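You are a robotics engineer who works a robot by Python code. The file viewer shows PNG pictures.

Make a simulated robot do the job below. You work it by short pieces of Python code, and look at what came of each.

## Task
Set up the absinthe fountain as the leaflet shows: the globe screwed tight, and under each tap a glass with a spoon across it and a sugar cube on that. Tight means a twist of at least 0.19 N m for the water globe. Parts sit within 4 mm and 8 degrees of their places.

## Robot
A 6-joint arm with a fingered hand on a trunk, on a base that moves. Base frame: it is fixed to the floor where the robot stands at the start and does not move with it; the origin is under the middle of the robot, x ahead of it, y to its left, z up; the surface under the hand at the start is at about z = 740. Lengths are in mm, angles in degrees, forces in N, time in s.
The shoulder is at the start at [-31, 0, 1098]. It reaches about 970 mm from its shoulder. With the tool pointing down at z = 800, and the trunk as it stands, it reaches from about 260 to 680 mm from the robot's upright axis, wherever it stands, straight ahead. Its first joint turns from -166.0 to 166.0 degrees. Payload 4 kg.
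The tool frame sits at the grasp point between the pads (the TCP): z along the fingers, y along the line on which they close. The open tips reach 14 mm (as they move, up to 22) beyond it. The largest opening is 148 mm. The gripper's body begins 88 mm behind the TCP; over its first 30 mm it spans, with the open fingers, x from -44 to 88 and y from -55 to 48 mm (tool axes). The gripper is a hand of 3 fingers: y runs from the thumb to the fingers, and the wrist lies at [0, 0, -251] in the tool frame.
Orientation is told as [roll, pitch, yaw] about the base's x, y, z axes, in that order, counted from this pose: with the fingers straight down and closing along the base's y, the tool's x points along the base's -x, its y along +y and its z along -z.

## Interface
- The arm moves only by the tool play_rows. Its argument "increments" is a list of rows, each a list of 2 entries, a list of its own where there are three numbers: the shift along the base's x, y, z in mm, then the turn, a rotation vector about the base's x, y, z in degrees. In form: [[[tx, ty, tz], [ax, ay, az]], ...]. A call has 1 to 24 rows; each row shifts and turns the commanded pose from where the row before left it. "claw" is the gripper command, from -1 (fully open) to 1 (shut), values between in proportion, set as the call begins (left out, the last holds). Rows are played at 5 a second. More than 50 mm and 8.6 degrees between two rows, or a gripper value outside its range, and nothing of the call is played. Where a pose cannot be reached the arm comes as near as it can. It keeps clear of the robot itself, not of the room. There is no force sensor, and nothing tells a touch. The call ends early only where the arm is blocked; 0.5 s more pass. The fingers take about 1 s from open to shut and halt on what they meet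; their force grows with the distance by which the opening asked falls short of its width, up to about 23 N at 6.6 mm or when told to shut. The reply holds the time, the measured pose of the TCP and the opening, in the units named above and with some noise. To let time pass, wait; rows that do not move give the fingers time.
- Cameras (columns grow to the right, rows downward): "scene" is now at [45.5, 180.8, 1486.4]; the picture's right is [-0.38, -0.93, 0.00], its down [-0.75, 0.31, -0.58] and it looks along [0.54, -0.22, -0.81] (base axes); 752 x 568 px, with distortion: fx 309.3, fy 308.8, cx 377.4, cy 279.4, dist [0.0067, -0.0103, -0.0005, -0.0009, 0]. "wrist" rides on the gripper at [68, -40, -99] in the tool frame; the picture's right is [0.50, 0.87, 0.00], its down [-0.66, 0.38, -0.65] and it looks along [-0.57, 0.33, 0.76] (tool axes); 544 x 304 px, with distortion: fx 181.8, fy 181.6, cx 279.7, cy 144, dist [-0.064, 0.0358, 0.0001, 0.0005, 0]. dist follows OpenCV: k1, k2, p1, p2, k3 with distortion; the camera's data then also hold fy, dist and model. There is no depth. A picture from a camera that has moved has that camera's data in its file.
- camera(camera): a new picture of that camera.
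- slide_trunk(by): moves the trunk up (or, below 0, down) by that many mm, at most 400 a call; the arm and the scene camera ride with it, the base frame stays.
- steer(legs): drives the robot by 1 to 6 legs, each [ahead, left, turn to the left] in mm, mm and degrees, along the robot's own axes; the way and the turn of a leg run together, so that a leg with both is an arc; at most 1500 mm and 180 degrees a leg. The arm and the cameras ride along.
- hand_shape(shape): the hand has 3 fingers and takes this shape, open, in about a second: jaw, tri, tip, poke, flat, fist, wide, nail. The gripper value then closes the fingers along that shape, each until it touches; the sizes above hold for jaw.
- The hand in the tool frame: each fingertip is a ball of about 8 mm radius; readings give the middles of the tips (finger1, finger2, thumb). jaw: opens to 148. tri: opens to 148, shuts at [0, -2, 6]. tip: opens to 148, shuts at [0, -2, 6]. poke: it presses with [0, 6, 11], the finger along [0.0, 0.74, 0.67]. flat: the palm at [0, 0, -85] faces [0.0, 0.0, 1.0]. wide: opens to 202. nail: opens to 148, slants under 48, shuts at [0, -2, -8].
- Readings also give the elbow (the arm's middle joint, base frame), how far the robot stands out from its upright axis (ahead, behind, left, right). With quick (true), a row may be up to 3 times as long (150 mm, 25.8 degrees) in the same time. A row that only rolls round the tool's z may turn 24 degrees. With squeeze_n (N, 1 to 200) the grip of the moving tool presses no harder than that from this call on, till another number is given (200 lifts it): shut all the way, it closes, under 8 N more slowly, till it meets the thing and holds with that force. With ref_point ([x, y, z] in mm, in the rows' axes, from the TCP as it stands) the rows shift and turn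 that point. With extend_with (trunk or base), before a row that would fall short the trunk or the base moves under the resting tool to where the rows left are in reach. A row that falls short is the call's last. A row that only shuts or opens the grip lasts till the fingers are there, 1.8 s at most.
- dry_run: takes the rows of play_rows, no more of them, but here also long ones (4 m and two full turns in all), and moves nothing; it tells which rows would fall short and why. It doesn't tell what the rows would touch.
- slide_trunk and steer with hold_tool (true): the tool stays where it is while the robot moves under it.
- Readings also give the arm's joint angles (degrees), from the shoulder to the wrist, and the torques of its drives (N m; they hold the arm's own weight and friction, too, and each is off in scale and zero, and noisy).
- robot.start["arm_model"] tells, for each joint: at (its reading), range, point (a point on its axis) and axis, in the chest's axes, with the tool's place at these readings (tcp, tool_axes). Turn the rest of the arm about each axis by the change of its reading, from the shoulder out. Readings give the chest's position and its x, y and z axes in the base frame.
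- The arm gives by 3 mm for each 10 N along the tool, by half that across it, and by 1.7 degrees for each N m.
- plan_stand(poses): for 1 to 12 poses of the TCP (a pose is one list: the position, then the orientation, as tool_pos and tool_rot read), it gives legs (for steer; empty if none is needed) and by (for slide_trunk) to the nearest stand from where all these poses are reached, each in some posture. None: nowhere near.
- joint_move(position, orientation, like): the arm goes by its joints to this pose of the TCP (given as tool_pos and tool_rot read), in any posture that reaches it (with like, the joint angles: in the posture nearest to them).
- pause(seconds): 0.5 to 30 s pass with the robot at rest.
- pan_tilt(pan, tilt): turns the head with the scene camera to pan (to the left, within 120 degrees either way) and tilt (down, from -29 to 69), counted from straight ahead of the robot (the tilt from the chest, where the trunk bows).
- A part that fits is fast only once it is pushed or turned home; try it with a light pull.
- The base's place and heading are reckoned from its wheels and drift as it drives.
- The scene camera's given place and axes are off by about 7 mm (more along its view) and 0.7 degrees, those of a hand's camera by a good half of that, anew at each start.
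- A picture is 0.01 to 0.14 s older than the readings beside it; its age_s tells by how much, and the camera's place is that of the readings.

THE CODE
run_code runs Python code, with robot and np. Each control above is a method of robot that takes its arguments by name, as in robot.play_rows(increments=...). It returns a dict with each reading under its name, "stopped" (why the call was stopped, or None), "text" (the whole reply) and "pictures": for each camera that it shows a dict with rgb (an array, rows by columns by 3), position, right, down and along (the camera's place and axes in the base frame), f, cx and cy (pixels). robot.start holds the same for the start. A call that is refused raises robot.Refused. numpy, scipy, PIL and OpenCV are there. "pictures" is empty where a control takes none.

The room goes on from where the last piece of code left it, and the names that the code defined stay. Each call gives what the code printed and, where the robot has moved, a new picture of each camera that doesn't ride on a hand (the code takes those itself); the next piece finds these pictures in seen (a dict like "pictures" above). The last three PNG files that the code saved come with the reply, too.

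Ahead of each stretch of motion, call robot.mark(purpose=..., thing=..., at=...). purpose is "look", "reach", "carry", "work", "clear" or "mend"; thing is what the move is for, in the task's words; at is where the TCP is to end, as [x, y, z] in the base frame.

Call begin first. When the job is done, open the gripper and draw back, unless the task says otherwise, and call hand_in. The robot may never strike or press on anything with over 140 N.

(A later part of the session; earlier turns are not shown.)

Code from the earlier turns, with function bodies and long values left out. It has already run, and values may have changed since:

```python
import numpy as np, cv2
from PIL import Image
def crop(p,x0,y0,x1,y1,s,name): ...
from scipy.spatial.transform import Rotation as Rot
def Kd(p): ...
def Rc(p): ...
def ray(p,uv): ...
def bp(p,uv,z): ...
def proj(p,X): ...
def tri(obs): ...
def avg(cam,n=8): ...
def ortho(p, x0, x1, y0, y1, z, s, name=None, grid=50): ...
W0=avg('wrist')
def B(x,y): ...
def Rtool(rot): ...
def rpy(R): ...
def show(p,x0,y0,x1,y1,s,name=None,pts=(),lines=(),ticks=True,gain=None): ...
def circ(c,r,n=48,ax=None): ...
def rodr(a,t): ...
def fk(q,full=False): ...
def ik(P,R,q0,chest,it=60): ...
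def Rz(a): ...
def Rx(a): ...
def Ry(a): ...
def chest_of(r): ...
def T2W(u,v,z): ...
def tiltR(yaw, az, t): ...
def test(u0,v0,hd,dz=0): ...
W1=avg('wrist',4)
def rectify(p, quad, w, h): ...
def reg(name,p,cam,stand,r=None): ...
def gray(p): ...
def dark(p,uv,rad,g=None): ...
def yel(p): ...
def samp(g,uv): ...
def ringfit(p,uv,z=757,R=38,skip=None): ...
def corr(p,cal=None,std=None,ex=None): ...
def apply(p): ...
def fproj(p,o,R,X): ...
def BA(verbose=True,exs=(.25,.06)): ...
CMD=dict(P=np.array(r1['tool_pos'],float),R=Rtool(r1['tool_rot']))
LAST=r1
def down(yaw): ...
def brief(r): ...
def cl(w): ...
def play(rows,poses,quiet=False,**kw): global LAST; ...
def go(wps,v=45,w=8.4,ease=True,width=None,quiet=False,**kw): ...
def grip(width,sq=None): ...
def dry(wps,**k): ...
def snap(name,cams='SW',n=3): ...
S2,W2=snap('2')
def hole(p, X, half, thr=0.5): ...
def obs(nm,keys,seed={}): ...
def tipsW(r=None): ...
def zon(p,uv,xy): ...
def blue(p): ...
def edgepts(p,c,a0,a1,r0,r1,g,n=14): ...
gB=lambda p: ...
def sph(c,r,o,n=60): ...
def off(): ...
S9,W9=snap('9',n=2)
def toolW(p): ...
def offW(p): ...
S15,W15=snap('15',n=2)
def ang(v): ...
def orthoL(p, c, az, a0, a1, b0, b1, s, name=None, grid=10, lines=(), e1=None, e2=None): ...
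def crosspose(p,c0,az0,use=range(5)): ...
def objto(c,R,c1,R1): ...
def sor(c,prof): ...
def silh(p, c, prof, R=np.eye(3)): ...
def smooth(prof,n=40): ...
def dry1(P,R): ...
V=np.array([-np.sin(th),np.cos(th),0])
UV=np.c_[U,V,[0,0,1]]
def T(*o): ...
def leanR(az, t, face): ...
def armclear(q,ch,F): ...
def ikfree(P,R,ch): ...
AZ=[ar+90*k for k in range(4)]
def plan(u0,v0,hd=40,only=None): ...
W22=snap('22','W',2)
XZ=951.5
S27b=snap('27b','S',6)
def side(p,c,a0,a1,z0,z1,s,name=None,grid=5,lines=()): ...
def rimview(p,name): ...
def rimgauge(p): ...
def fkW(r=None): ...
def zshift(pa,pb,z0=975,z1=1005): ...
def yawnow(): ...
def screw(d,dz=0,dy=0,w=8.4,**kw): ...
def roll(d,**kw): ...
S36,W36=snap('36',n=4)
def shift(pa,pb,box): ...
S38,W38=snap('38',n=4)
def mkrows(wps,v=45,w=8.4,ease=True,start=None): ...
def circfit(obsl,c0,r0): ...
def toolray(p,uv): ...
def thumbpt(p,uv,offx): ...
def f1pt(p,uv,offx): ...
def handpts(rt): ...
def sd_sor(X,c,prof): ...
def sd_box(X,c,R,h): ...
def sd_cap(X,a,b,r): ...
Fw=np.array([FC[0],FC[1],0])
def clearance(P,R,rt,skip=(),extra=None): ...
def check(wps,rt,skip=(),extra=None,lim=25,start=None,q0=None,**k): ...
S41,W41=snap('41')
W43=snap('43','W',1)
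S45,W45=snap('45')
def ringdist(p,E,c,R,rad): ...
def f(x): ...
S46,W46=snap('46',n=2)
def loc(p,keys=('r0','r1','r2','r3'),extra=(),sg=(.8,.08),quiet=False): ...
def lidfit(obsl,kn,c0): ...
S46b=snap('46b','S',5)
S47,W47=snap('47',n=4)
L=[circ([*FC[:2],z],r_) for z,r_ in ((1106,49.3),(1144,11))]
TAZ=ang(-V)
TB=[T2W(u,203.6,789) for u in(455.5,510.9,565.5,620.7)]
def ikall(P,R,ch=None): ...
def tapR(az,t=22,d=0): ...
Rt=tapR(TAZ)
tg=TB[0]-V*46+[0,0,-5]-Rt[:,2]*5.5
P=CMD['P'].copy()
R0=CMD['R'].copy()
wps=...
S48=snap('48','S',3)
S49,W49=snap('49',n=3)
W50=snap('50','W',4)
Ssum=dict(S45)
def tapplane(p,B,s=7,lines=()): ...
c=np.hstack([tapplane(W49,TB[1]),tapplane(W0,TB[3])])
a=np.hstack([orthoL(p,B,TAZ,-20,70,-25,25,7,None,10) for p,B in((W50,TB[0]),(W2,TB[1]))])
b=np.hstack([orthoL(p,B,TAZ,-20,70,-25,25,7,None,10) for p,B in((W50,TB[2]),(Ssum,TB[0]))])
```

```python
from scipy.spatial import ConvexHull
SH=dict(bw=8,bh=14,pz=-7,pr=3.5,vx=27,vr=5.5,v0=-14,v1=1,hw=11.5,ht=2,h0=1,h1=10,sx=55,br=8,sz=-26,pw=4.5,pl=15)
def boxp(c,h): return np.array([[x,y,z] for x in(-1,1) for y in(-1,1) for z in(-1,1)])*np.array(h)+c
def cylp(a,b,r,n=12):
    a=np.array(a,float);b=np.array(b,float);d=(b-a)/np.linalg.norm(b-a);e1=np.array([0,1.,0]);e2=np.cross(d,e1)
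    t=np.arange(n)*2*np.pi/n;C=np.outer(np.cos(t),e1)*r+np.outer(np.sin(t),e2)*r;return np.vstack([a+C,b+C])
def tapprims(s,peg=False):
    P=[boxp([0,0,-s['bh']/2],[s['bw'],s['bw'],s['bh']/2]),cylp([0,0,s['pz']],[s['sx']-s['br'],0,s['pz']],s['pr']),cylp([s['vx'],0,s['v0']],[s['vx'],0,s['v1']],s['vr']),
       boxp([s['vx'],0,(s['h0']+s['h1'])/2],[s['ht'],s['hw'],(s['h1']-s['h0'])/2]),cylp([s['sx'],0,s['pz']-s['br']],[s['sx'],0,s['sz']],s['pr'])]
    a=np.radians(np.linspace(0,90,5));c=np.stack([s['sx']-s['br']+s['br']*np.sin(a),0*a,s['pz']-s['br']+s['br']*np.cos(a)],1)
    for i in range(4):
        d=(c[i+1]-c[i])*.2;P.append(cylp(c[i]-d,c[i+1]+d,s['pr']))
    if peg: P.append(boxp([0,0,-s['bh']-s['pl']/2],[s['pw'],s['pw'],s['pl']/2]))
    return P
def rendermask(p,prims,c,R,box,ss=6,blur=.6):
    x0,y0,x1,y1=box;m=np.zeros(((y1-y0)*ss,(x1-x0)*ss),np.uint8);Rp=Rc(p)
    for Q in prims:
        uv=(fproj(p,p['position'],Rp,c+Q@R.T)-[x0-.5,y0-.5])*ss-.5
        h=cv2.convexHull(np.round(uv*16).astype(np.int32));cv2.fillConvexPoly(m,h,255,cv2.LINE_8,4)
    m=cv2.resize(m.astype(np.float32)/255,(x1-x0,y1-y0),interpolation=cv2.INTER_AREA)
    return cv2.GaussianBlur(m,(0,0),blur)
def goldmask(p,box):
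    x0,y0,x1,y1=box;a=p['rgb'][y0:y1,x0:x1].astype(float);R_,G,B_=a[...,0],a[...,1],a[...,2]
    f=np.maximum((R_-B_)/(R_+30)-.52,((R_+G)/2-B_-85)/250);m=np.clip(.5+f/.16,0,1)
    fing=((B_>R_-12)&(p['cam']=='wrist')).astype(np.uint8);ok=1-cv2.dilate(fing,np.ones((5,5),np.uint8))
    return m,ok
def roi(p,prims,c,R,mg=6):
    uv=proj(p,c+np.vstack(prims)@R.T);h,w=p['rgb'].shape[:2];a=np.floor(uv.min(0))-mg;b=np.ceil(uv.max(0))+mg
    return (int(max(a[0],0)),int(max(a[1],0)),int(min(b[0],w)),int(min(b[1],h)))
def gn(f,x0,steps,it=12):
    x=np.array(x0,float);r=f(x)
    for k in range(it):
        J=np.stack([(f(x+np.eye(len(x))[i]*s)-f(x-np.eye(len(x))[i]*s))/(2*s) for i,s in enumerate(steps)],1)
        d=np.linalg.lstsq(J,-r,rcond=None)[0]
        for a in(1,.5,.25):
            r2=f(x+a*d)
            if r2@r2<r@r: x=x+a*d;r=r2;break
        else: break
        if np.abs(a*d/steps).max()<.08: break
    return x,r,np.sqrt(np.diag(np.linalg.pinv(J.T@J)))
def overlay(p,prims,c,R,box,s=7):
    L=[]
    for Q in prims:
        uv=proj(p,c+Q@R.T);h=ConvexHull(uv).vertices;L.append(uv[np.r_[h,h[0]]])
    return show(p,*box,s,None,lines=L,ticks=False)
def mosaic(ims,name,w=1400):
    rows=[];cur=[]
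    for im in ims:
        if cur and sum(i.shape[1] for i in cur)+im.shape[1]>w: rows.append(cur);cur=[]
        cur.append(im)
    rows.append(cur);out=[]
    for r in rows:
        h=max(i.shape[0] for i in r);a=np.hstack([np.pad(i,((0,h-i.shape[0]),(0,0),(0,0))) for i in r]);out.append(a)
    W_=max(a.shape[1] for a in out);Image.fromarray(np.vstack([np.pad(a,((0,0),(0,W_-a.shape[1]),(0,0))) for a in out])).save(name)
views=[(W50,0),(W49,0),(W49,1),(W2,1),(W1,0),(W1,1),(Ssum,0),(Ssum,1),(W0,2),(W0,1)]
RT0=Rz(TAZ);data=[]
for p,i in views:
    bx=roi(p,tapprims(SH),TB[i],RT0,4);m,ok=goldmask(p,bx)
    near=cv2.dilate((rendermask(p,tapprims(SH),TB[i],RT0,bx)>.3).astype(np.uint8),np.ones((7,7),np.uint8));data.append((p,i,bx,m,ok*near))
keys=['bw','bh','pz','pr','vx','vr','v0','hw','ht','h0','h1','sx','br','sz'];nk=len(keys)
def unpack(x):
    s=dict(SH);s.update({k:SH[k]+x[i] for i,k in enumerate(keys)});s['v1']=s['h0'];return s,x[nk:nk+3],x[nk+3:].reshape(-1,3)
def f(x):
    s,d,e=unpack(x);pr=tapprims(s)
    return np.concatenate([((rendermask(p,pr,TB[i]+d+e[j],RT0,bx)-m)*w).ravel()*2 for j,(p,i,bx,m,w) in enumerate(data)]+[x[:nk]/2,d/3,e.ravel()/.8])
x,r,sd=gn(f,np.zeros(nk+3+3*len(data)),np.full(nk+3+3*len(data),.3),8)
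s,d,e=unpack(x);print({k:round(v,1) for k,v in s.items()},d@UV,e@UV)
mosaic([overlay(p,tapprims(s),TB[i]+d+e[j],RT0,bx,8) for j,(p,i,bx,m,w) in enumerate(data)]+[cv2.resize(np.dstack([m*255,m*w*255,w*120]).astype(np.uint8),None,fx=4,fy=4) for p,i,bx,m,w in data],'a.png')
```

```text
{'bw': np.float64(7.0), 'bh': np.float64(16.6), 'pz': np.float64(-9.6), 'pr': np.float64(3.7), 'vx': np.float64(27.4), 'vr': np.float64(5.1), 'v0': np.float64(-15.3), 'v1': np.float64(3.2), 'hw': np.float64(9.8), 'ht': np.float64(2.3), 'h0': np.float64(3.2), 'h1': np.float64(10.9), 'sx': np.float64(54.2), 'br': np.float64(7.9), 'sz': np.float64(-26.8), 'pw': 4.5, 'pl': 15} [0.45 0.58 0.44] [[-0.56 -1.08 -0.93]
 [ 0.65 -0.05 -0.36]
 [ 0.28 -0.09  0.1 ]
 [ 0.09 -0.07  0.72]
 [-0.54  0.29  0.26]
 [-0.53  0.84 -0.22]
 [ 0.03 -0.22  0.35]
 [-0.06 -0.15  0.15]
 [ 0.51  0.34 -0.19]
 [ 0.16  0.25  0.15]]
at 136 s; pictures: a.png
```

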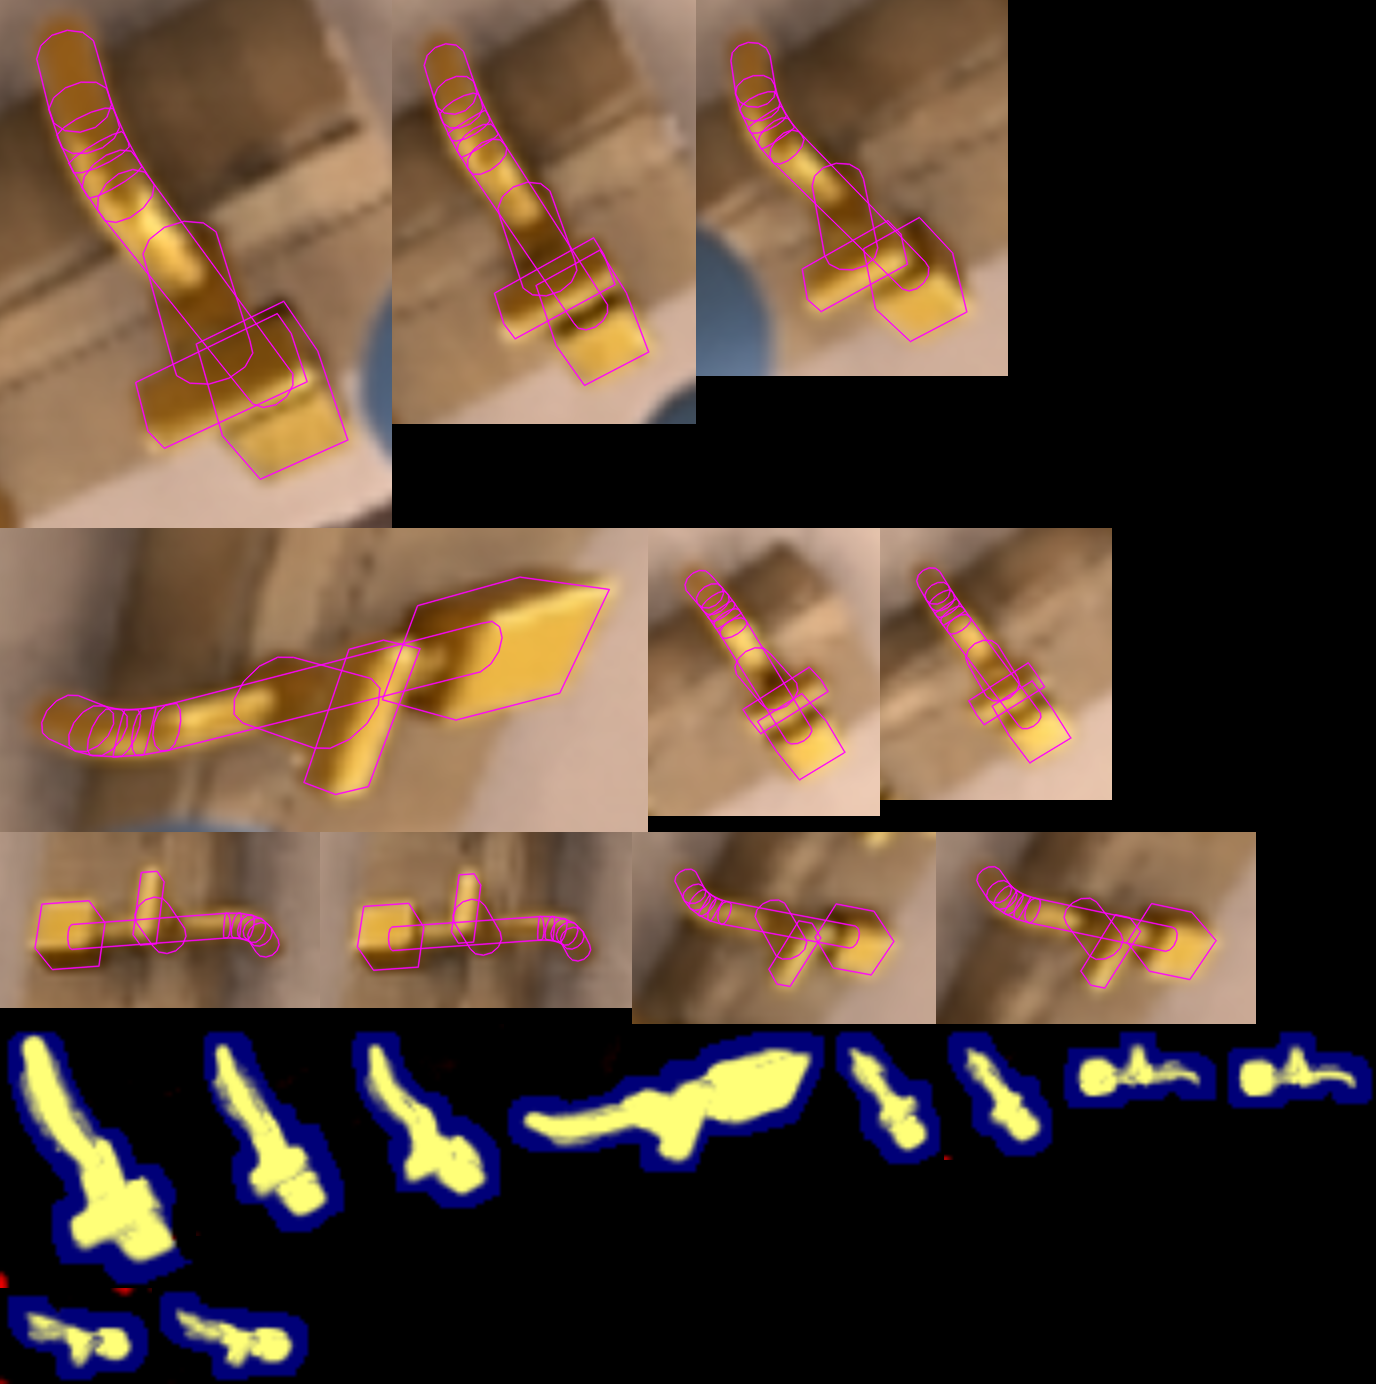

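```python
SH=s;TB=[b+d for b in TB];TP=tapprims(SH)
def tapgrasp(c,az,t,d=0):
    # c: block top centre; returns TCP and R
    R=tiltR(az+90,az+d,t);pair=np.array(c)+Rz(az)@[36.8,0,-8.3]
    return pair-R@[0,6.6,5.3],R
def sock(k): return Fw+Rz(AZ[k])[:,0]*45.3+[0,0,XZ]
for t in(12,15,18,21,25):
    P,R=tapgrasp(sock(0)+[0,0,17.3+20],AZ[0],t);P2,_=tapgrasp(sock(0)+[0,0,17.3],AZ[0],t)
    print(t,{n:(round(float(d_),1),str(l)) for n,(d_,l) in clearance(P,R,[13,13,25]).items() if d_<30},{n:(round(float(d_),1),str(l)) for n,(d_,l) in clearance(P2,R,[28,28,32]).items() if d_<30})
t=20
for i in range(4): print('rack',i,ikall(*tapgrasp(TB[i],TAZ,t)))
for k in range(4): print('st',k,ikall(*tapgrasp(sock(k)+[0,0,17.3],AZ[k],t)),ikall(*tapgrasp(sock(k)+[0,0,40]+Rz(AZ[k])[:,0]*60,AZ[k],t)))
```

```text
12 {'globe': (9.7, 'palm'), 'lid': (16.9, 'palm')} {'globe': (5.8, 'palm'), 'cross': (17.1, 'f1tip'), 'lid': (22.4, 'palm')}
15 {'globe': (15.0, 'palm'), 'lid': (22.5, 'palm')} {'globe': (11.1, 'palm'), 'cross': (17.3, 'f2tip'), 'lid': (28.5, 'palm')}
18 {'globe': (20.3, 'palm'), 'lid': (27.8, 'palm')} {'globe': (16.3, 'palm'), 'cross': (17.6, 'f2tip')}
21 {'globe': (25.6, 'palm')} {'globe': (21.6, 'palm'), 'cross': (17.8, 'f2tip')}
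25 {} {'globe': (28.5, 'palm'), 'cross': (18.1, 'f2tip')}
rack 0 [-28.  39. 111.  53.  13. -97.]
rack 1 [-23.  42. 103.  40.  18. -88.]
rack 2 [-20.  46.  93.  33.  25. -83.]
rack 3 [-16.  50.  81.  28.  32. -79.]
st 0 [  5.  31.  84. -10.  73. 151.] [  2.  38.  67. -10.  84. 153.]
st 1 [ -4.   2. 134. -37.  33.  97.] [-15.  -3. 136. -35.  40. 105.]
st 2 [  41.    4.  133.   44.   36. -105.] [  52.    0.  135.   41.   43. -111.]
st 3 [  31.   33.   84.   15.   74. -156.] [  34.   39.   67.   14.   84. -156.]
at 136 s; pictures: none, as the robot has not moved
```

```python
def tapfit(p,c0,R0,prior=(3,3,3,3,3,3),peg=False,show_=None,extra_views=()):
    pr=tapprims(SH,peg);D=[]
    for q in (p,)+tuple(extra_views):
        bx=roi(q,pr,c0,R0,8);m,ok=goldmask(q,bx)
        if q['cam']=='wrist':
            tp_,R_=toolW(q);hp,hr,hl=handpts(np.hypot(q['tips'][:,0],q['tips'][:,1]));occ=np.zeros(m.shape,np.uint8)
            for X,r_,l in zip(hp,hr,hl):
                if l[:2] in('f1','f3'):
                    S_=proj(q,sph(tp_+R_@X,r_+1.2,q['position'],20))-bx[:2]
                    if np.abs(S_).max()<3000: cv2.fillPoly(occ,[np.round(S_).astype(np.int32)],1)
            ok=ok*(1-occ)
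        near=cv2.dilate((rendermask(q,pr,c0,R0,bx)>.3).astype(np.uint8),np.ones((11,11) if q['cam']=='wrist' else (5,5),np.uint8));D.append((q,bx,m,ok*near))
    piv=np.array([35,0,-8.])
    def pose(x):
        R=R0@Rot.from_rotvec(np.radians(x[3:])).as_matrix();return c0+R0@(x[:3]+piv)-R@piv,R
    def f(x):
        c,R=pose(x);return np.concatenate([((rendermask(q,pr,c,R,bx)-m)*w).ravel()*2 for q,bx,m,w in D]+[x/np.array(prior)])
    x,r,sd=gn(f,np.zeros(6),np.array([.3,.3,.3,.7,.7,.7]),15);c,R=pose(x)
    print('tapfit d',x,'sd',sd,'block shift',(c-c0)@R0,'cost %.1f'%(r@r))
    if show_:
        ims=[]
        for q,bx,m,w in D:
            s_=min(9,int(760/(bx[3]-bx[1])));ims+=[overlay(q,tapprims(SH,True),c,R,bx,s_),cv2.resize(np.dstack([m*255,m*w*255,w*120]).astype(np.uint8),None,fx=3,fy=3)]
        mosaic(ims,show_)
    return c,R
LEAN=15
tg,Rt=tapgrasp(TB[0],TAZ,LEAN)
o_=offW(W50)-e[0];print(o_,off());o_=(o_+off())/2
robot.mark(purpose='reach',thing='first tap',at=list(tg))
go([(tg-o_*.7-Rt[:,2]*20,Rt,14),(tg-o_*.7,Rt,8)],width=48,ease=False)
W51=snap('51','W',3);print(offW(W51))
c,R=tapfit(W51,TB[0],RT0,(2,2,2,.3,.3,1),show_='a.png')
show(W51,170,20,400,190,5,'b.png')
```

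```text
[-0.24  1.53 -0.44] [-0.08  1.04 -0.1 ]
t 138.2 pos [380.4, 298.6, 785.3] rot [15.3, -0.2, 18.8] err [-0.38  2.14  0.6 ] [ 0.36 -0.05  0.06] w 47.9  
  tips [[27.9, 16.3, 7.0], [-25.2, 18.2, 5.5], [0.2, -31.6, 6.4]] q [-29.6, 39.2, 0.0, 108.7, 24.9, 14.5, -67.9] tau [0.4, -16.88, -0.54, -4.55, -0.07, -0.19, 0.1]
[-0.77 -0.49  0.72]
tapfit d [ 1.59  0.24 -0.1  -0.44 -0.61  0.6 ] sd [0.23 0.2  0.24 0.27 0.2  0.23] block shift [ 1.51 -0.07 -0.47] cost 217.9
at 138 s; pictures: scene, a.png, b.png
```

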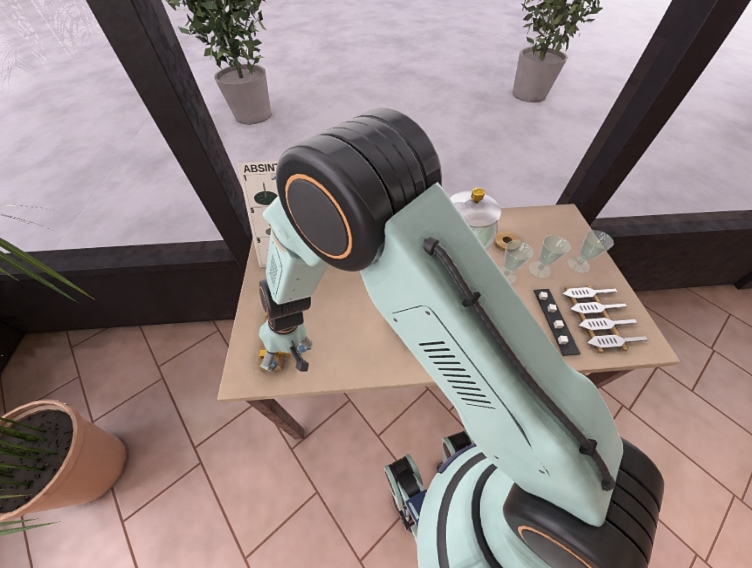

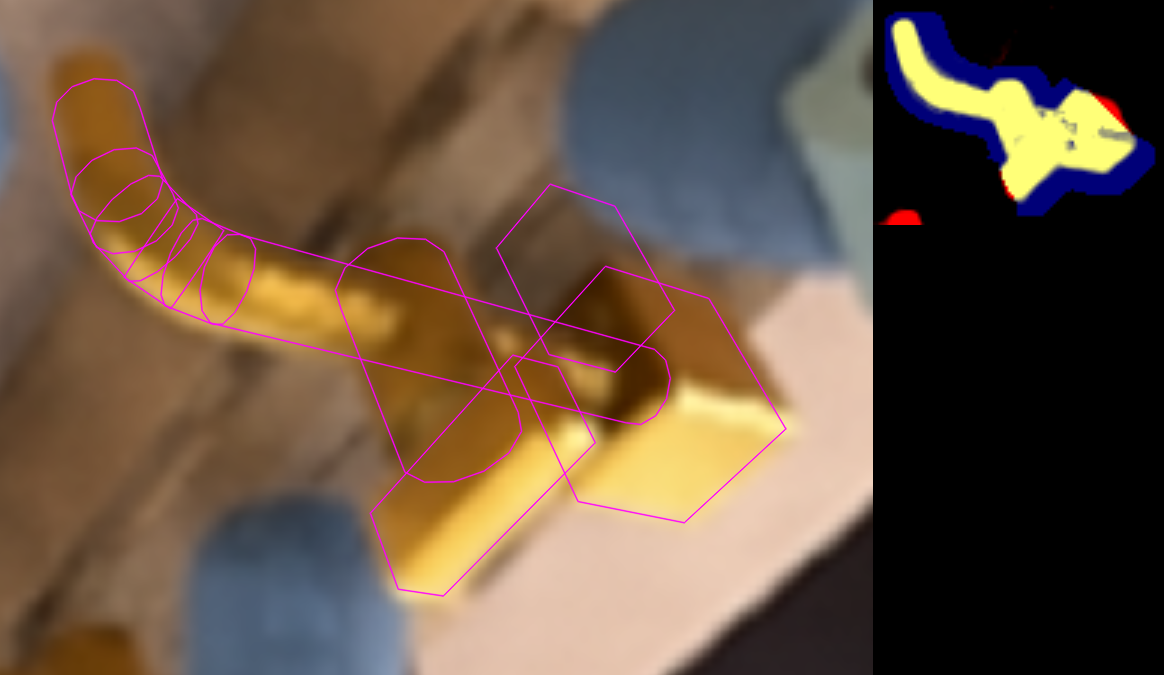

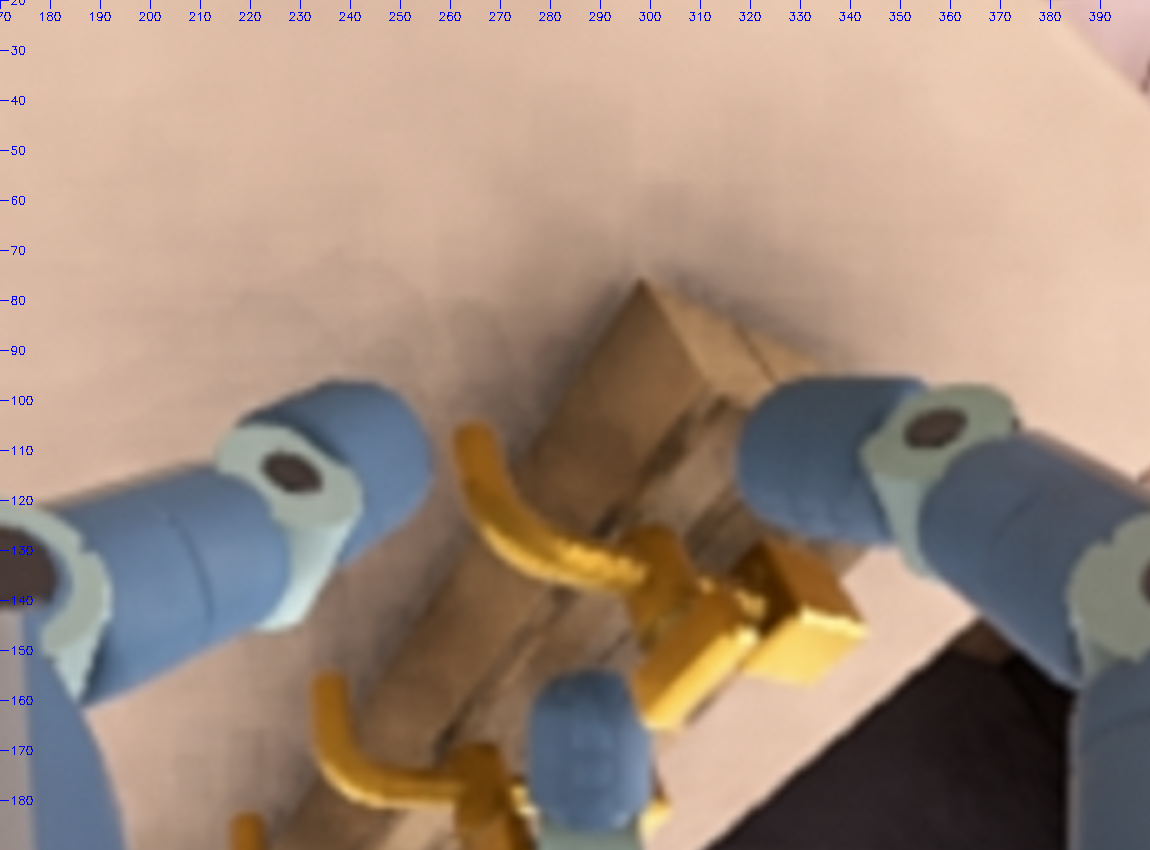

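```python
go([(CMD['P']+[0,0,-1.2],None)],ease=False,width=0,squeeze_n=6,quiet=True)
grip(0,6)
W52=snap('52','W',3);print(offW(W52))
c,R=tapfit(W52,TB[0],RT0,(2,2,2,2,2,2),show_='a.png')
show(W52,170,20,400,210,5,'b.png')
```

```text
t 139.6 pos [380.9, 296.2, 785.7] rot [15.2, 0.0, 18.8] err [ 0.12 -0.26  2.2 ] [0.21 0.1  0.05] w 19.8  
  tips [[11.6, 7.3, 6.4], [-9.5, 5.0, 6.3], [0.3, -22.8, 5.6]] q [-29.4, 39.2, 0.0, 108.5, 25.1, 14.9, -68.0] tau [-0.49, -17.59, -0.49, -3.99, 0.12, -0.13, -0.08]
[-0.08 -0.68  2.02]
tapfit d [ 1.59 -0.83  0.69 -0.72 -0.53  1.6 ] sd [0.47 0.38 0.43 0.72 0.81 0.6 ] block shift [ 1.53 -1.71  0.37] cost 114.8
at 140 s; pictures: scene, a.png, b.png
```

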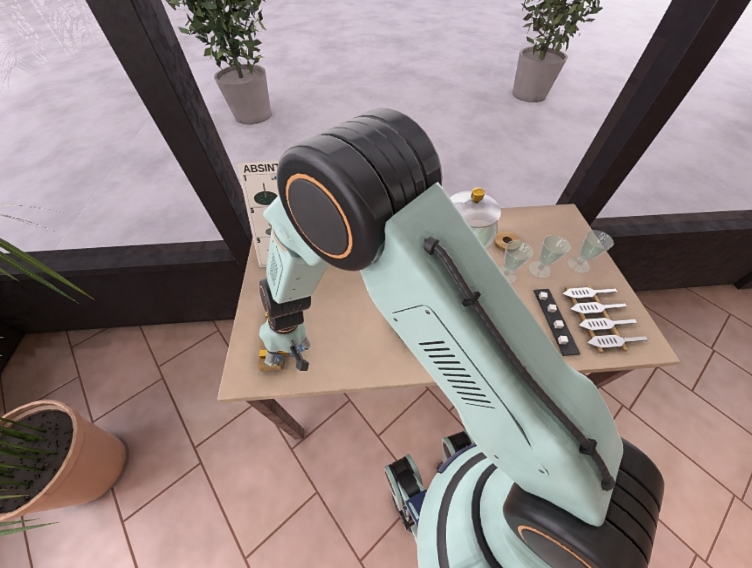

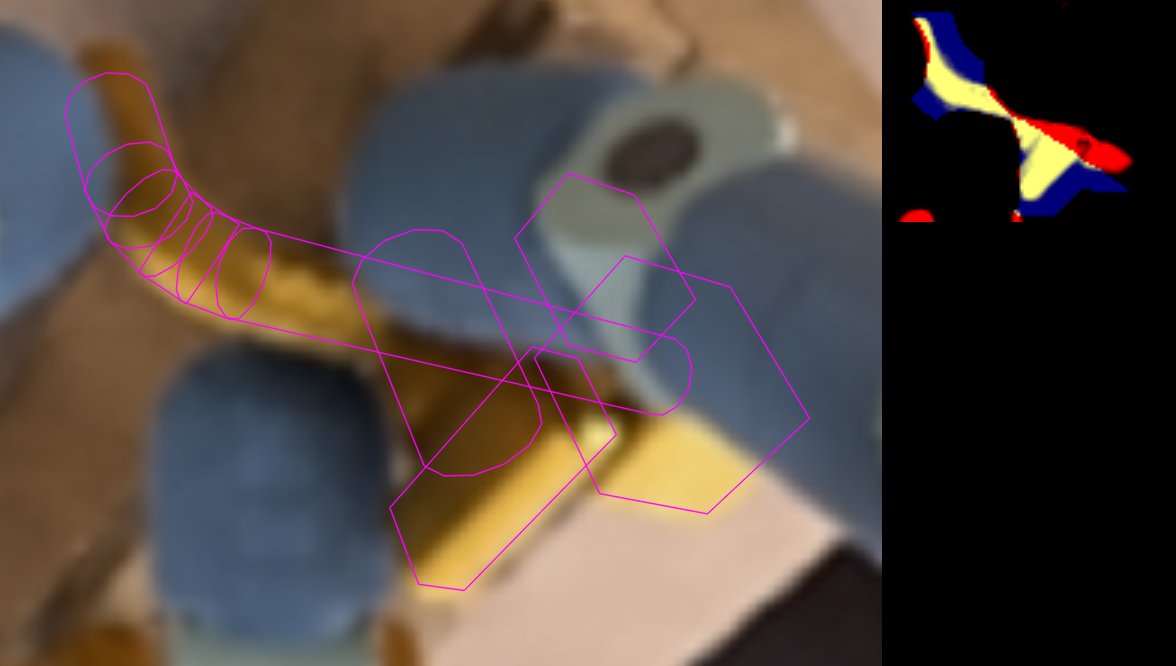

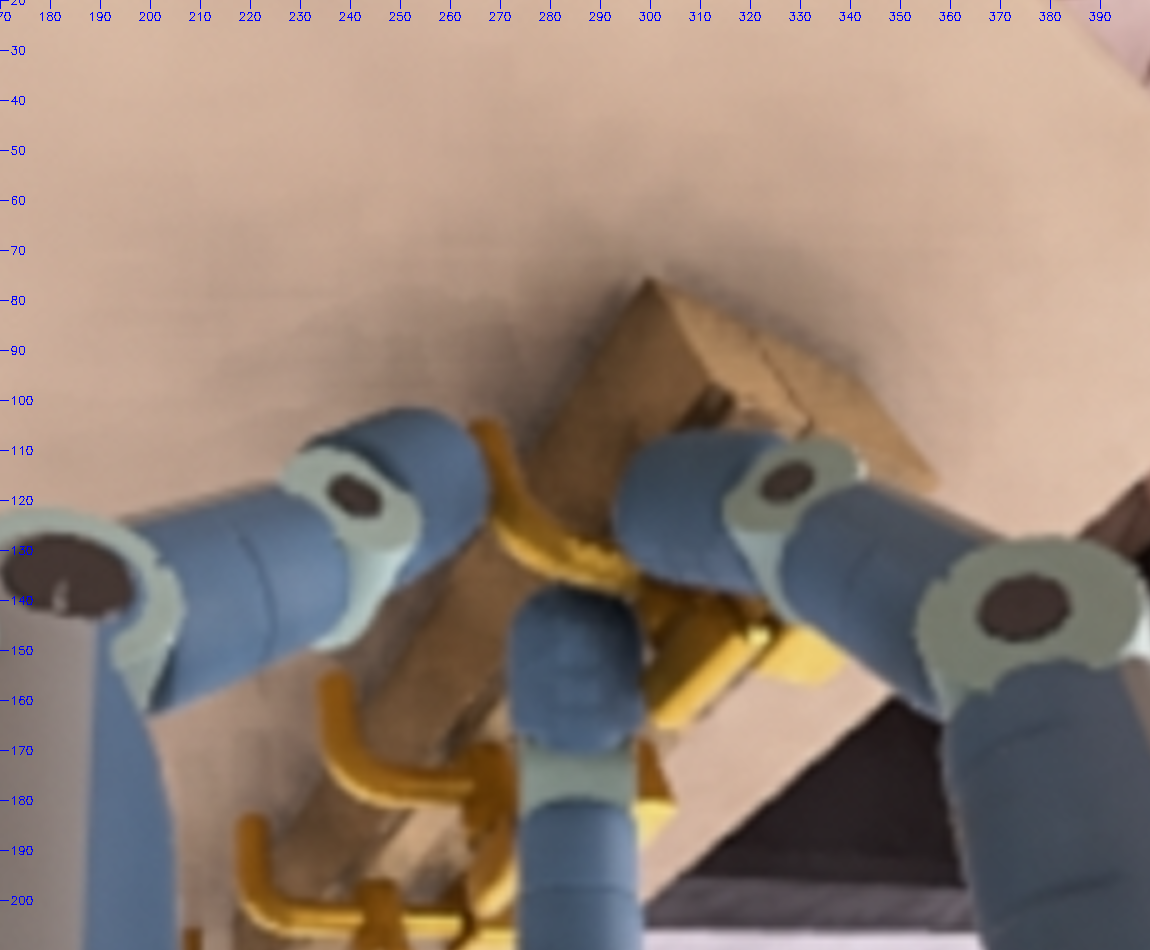

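```python
robot.mark(purpose='carry',thing='first tap to its socket',at=list(tapgrasp(sock(2)+[0,0,17.3],AZ[2],LEAN)[0]))
hand=lambda p,c,R:((c-toolW(p)[0])@toolW(p)[1],toolW(p)[1].T@R)
def world(p,h): tp_,R_=toolW(p);return tp_+R_@h[0],R_@h[1]
h=hand(W52,c,R)
go([(CMD['P']+[0,0,32],None,8)])
W53=snap('53','W',3);print(offW(W53))
c,R=tapfit(W53,*world(W53,h),(2,2,2,4,4,4),show_='a.png');print(Rot.from_matrix(RT0.T@R).as_rotvec(degrees=True))
show(W53,170,20,400,210,5,'b.png')
```

```text
t 141.1 pos [380.9, 296.6, 817.2] rot [15.2, 0.0, 18.7] err [0.12 0.14 1.7 ] [ 0.21  0.1  -0.05] w 1.4  
  tips [[6.9, 2.4, 8.2], [-7.3, 3.1, 7.1], [0.2, -13.7, 5.8]] q [-29.6, 35.2, 0.0, 109.3, 20.6, 17.8, -63.1] tau [-0.53, -17.45, -0.25, -4.87, 0.02, 0.02, -0.03]
[-0.   -1.13  0.77]
tapfit d [-1.09 -8.18 -4.22 -5.8  -6.02  8.81] sd [0.83 0.85 1.05 2.98 2.89 2.36] block shift [ -1.38 -12.97  -7.69] cost 77.8
[-6.43 -6.6  10.35]
at 141 s; pictures: scene, a.png, b.png
```

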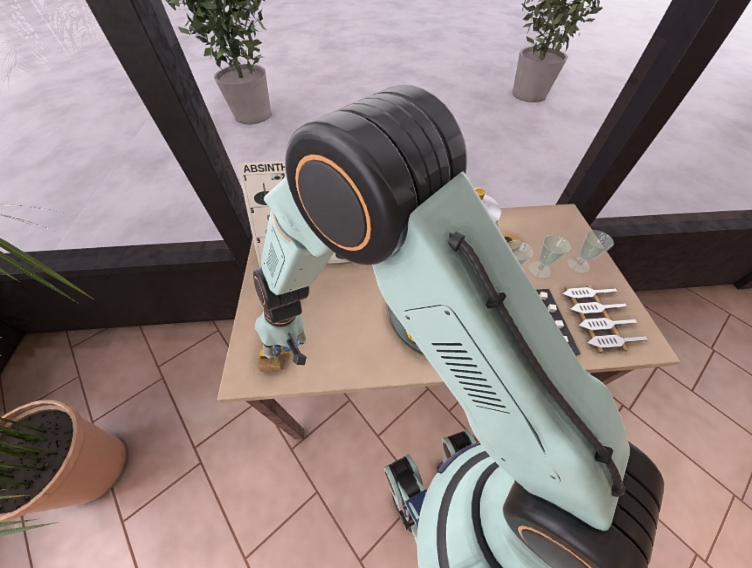

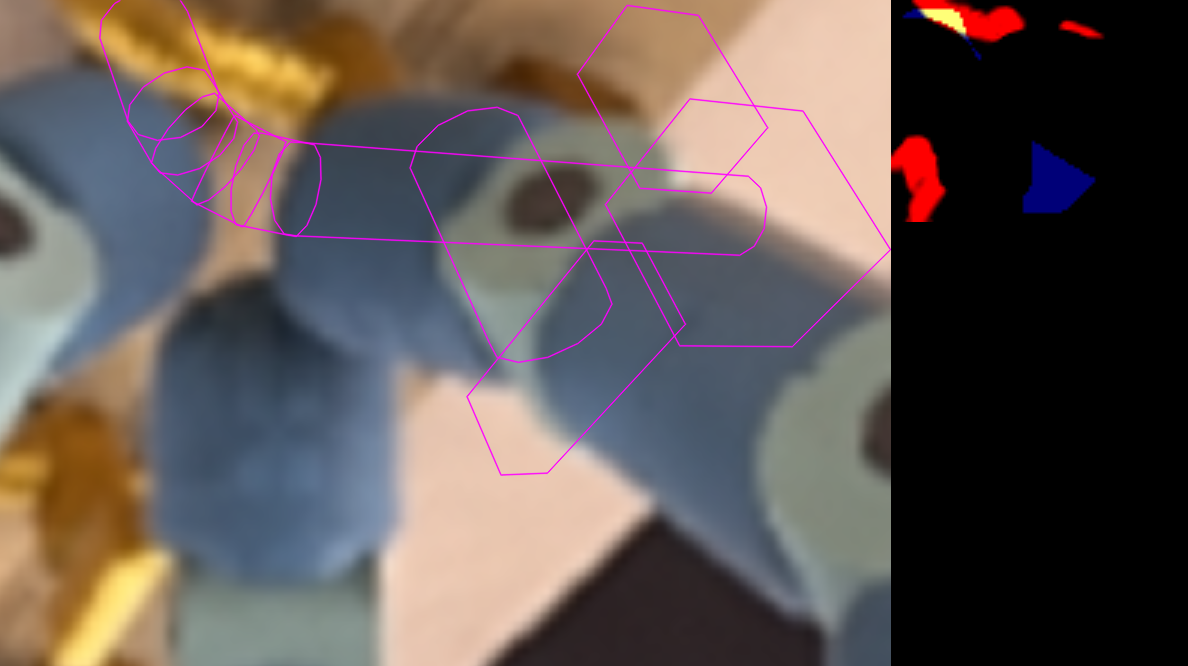

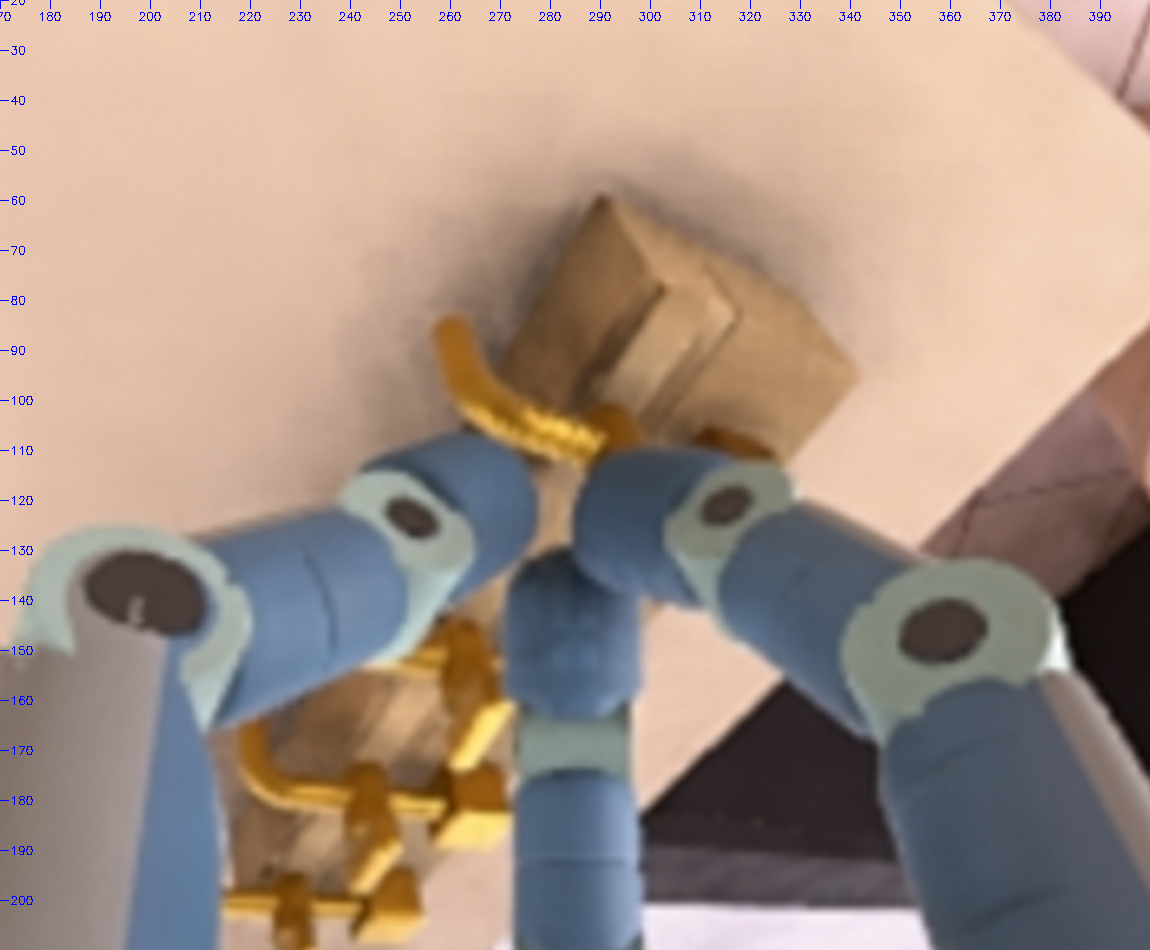

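```python
ims=[]
for p in (S38,S9,S15,S48,S27b,S2):
    tp_,R_=p['tool']
    for t in p['tips']:
        X=tp_+R_@t;uv=proj(p,X);ims.append(show(p,uv[0]-9,uv[1]-11,uv[0]+9,uv[1]+7,12,None,lines=[sph(X,8,p['position'])],ticks=False))
mosaic(ims,'a.png',1320)
ims=[]
for p in (W38,W22,W52,W53,W43,W9):
    tp_,R_=toolW(p)
    for t in p['tips']:
        X=tp_+R_@t;uv=proj(p,X);ims.append(show(p,uv[0]-27,uv[1]-22,uv[0]+27,uv[1]+32,4,None,lines=[sph(X,8,p['position'])],ticks=False))
mosaic(ims,'b.png',1320)
print((W38['position']-toolW(W38)[0])@toolW(W38)[1])
c,R=tapfit(W53,TB[0],RT0,(2,2,2,2,2,2),show_='c.png')
```

```text
[ 65.   -42.33 -98.06]
tapfit d [ 0.54  0.14 -1.   -2.33 -2.06  0.38] sd [0.33 0.35 0.6  0.9  0.92 0.44] block shift [ 0.28  0.21 -2.26] cost 102.5
at 141 s; pictures: a.png, b.png, c.png
```

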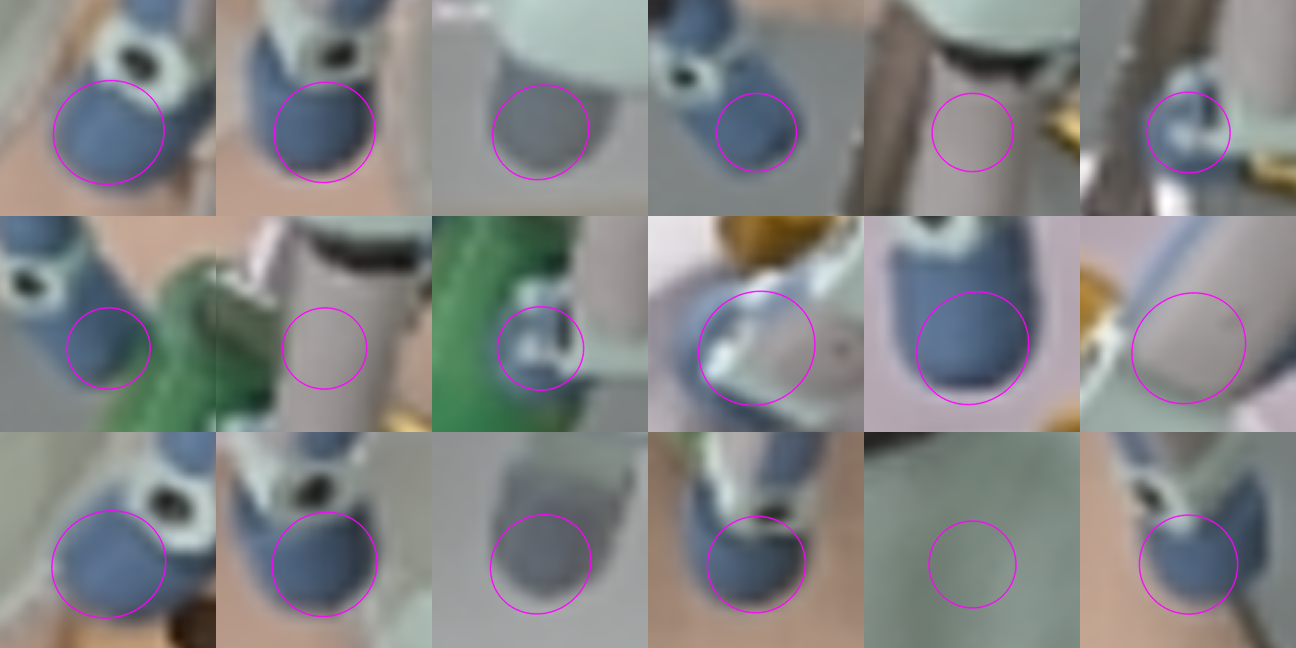

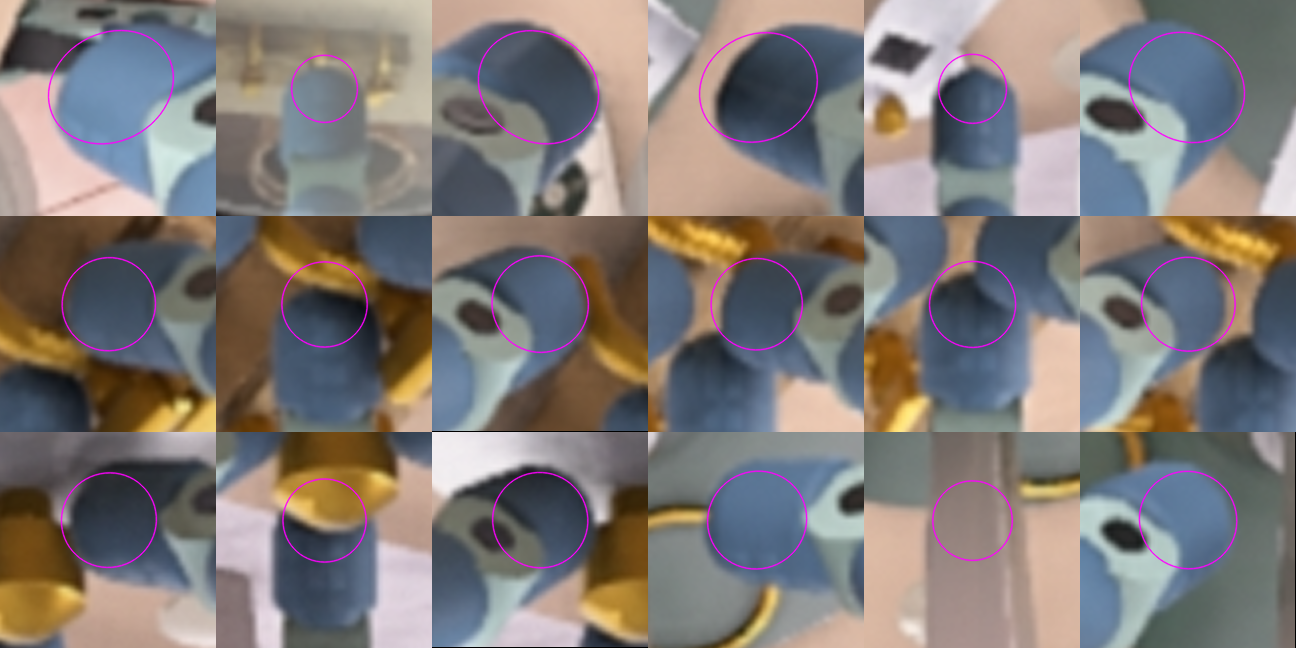

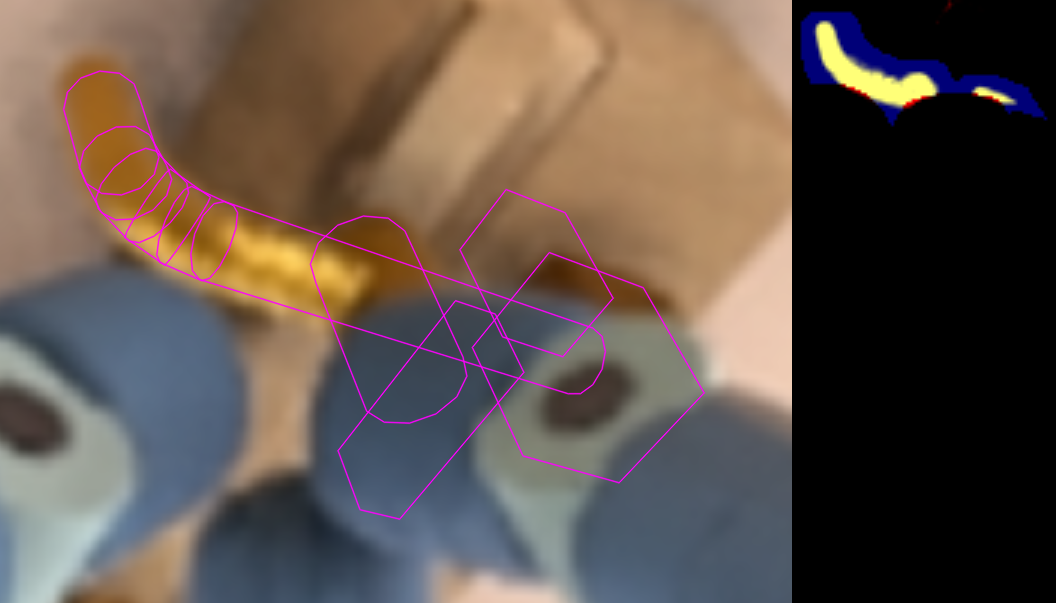

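```python
mosaic([show(W53,275,50,350,120,9),show(W51,275,65,350,135,9),show(W50,275,52,330,112,9),show(W49,285,42,335,100,9)],'a.png')
```

```text
at 141 s; pictures: a.png
```

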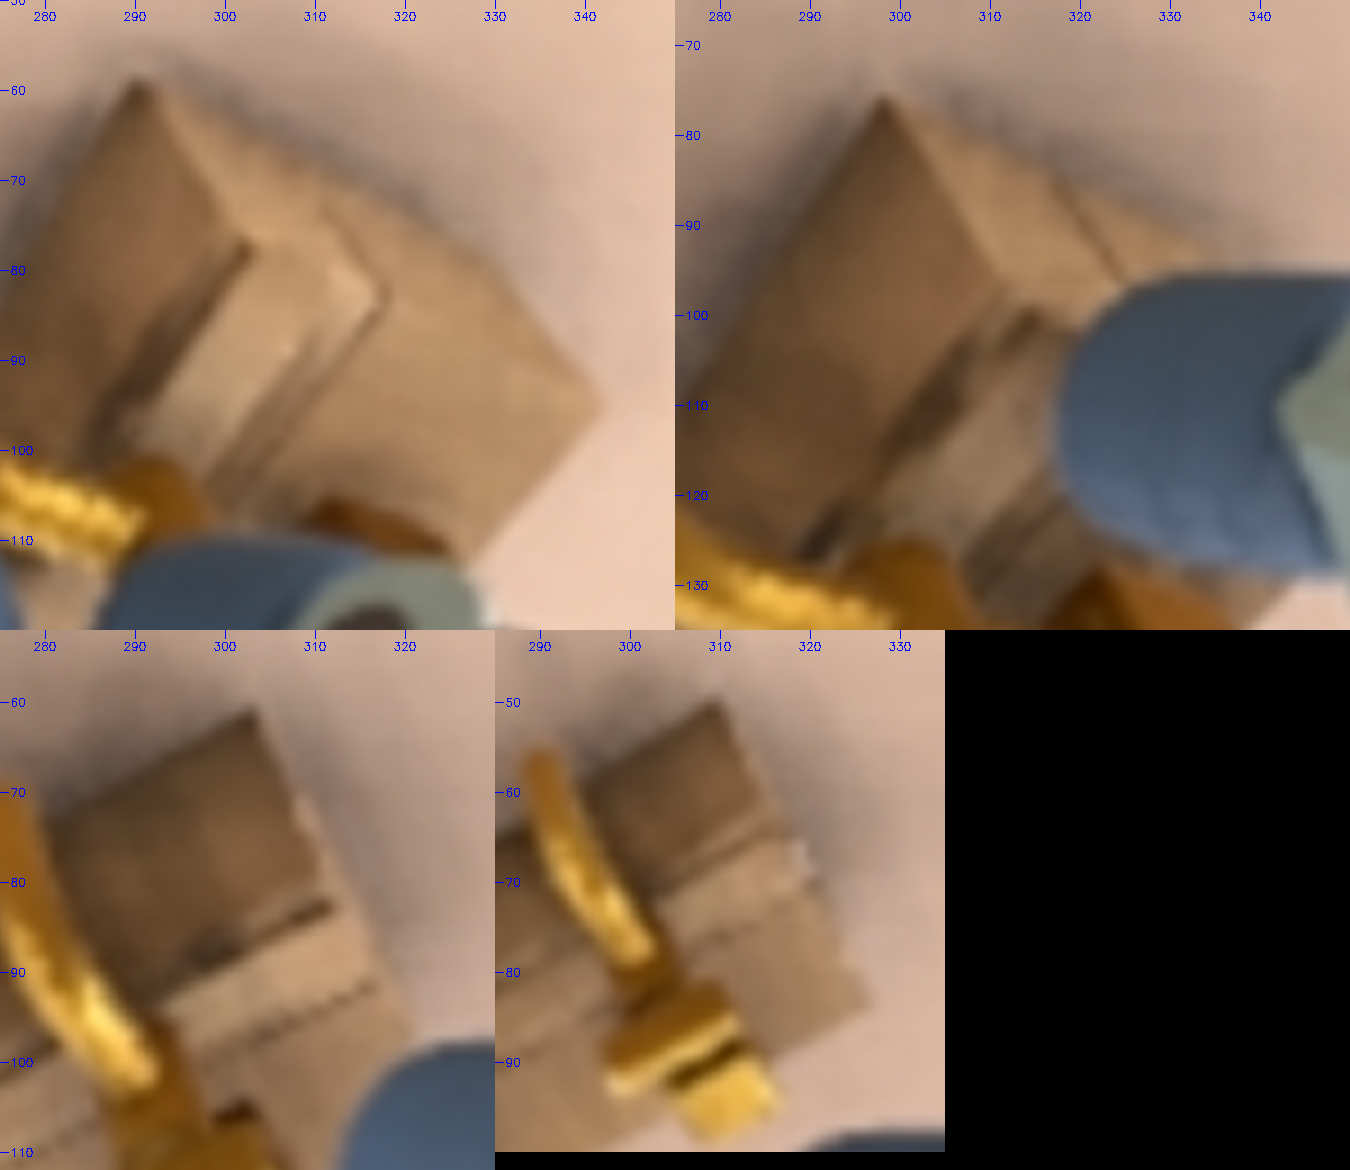

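```python
import inspect
S54,W54=snap('54',n=4)
show(W54,0,0,544,304,2.4,'a.png')
show(S54,0,0,752,568,1.6,'b.png')
uv=proj(S54,TB[1]);print(uv)
show(S54,uv[0]-70,uv[1]-50,uv[0]+70,uv[1]+50,8,'c.png')
print(LAST['text'])
```

```text
[265.84 331.61]
clock: 141.1
tool_pos: [380.9, 296.6, 817.2]
tool_rot: [15.2, 0.0, 18.7]
width: 1.4
shape: jaw
fingertips: [[6.9, 2.4, 8.2], [-7.3, 3.1, 7.1], [0.2, -13.7, 5.8]]
joint angles: [-29.6, 35.2, 0.0, 109.3, 20.6, 17.8, -63.1]
joint torques: [-0.53, -17.45, -0.25, -4.87, 0.02, 0.02, -0.03]
elbow: [342.3, 47.1, 1346.9]
joints allow a turn about the tool's z of: [230.0, -110.0]
trunk travel left (down, up): [-250.0, 67.0]
robot x, y, heading: [231.5, -183.1, 35.6]
stands out: [451.0, 293.0, 353.0, 260.0]
chest position: [179.2, -216.9, 1102.5]
chest axes: [[0.8019, 0.5772, -0.1541], [-0.5842, 0.8116, 0.0], [0.1251, 0.09, 0.9881]]
head pan, tilt: [-22.2, 54.4]
at 141 s; pictures: a.png, b.png, c.png
```

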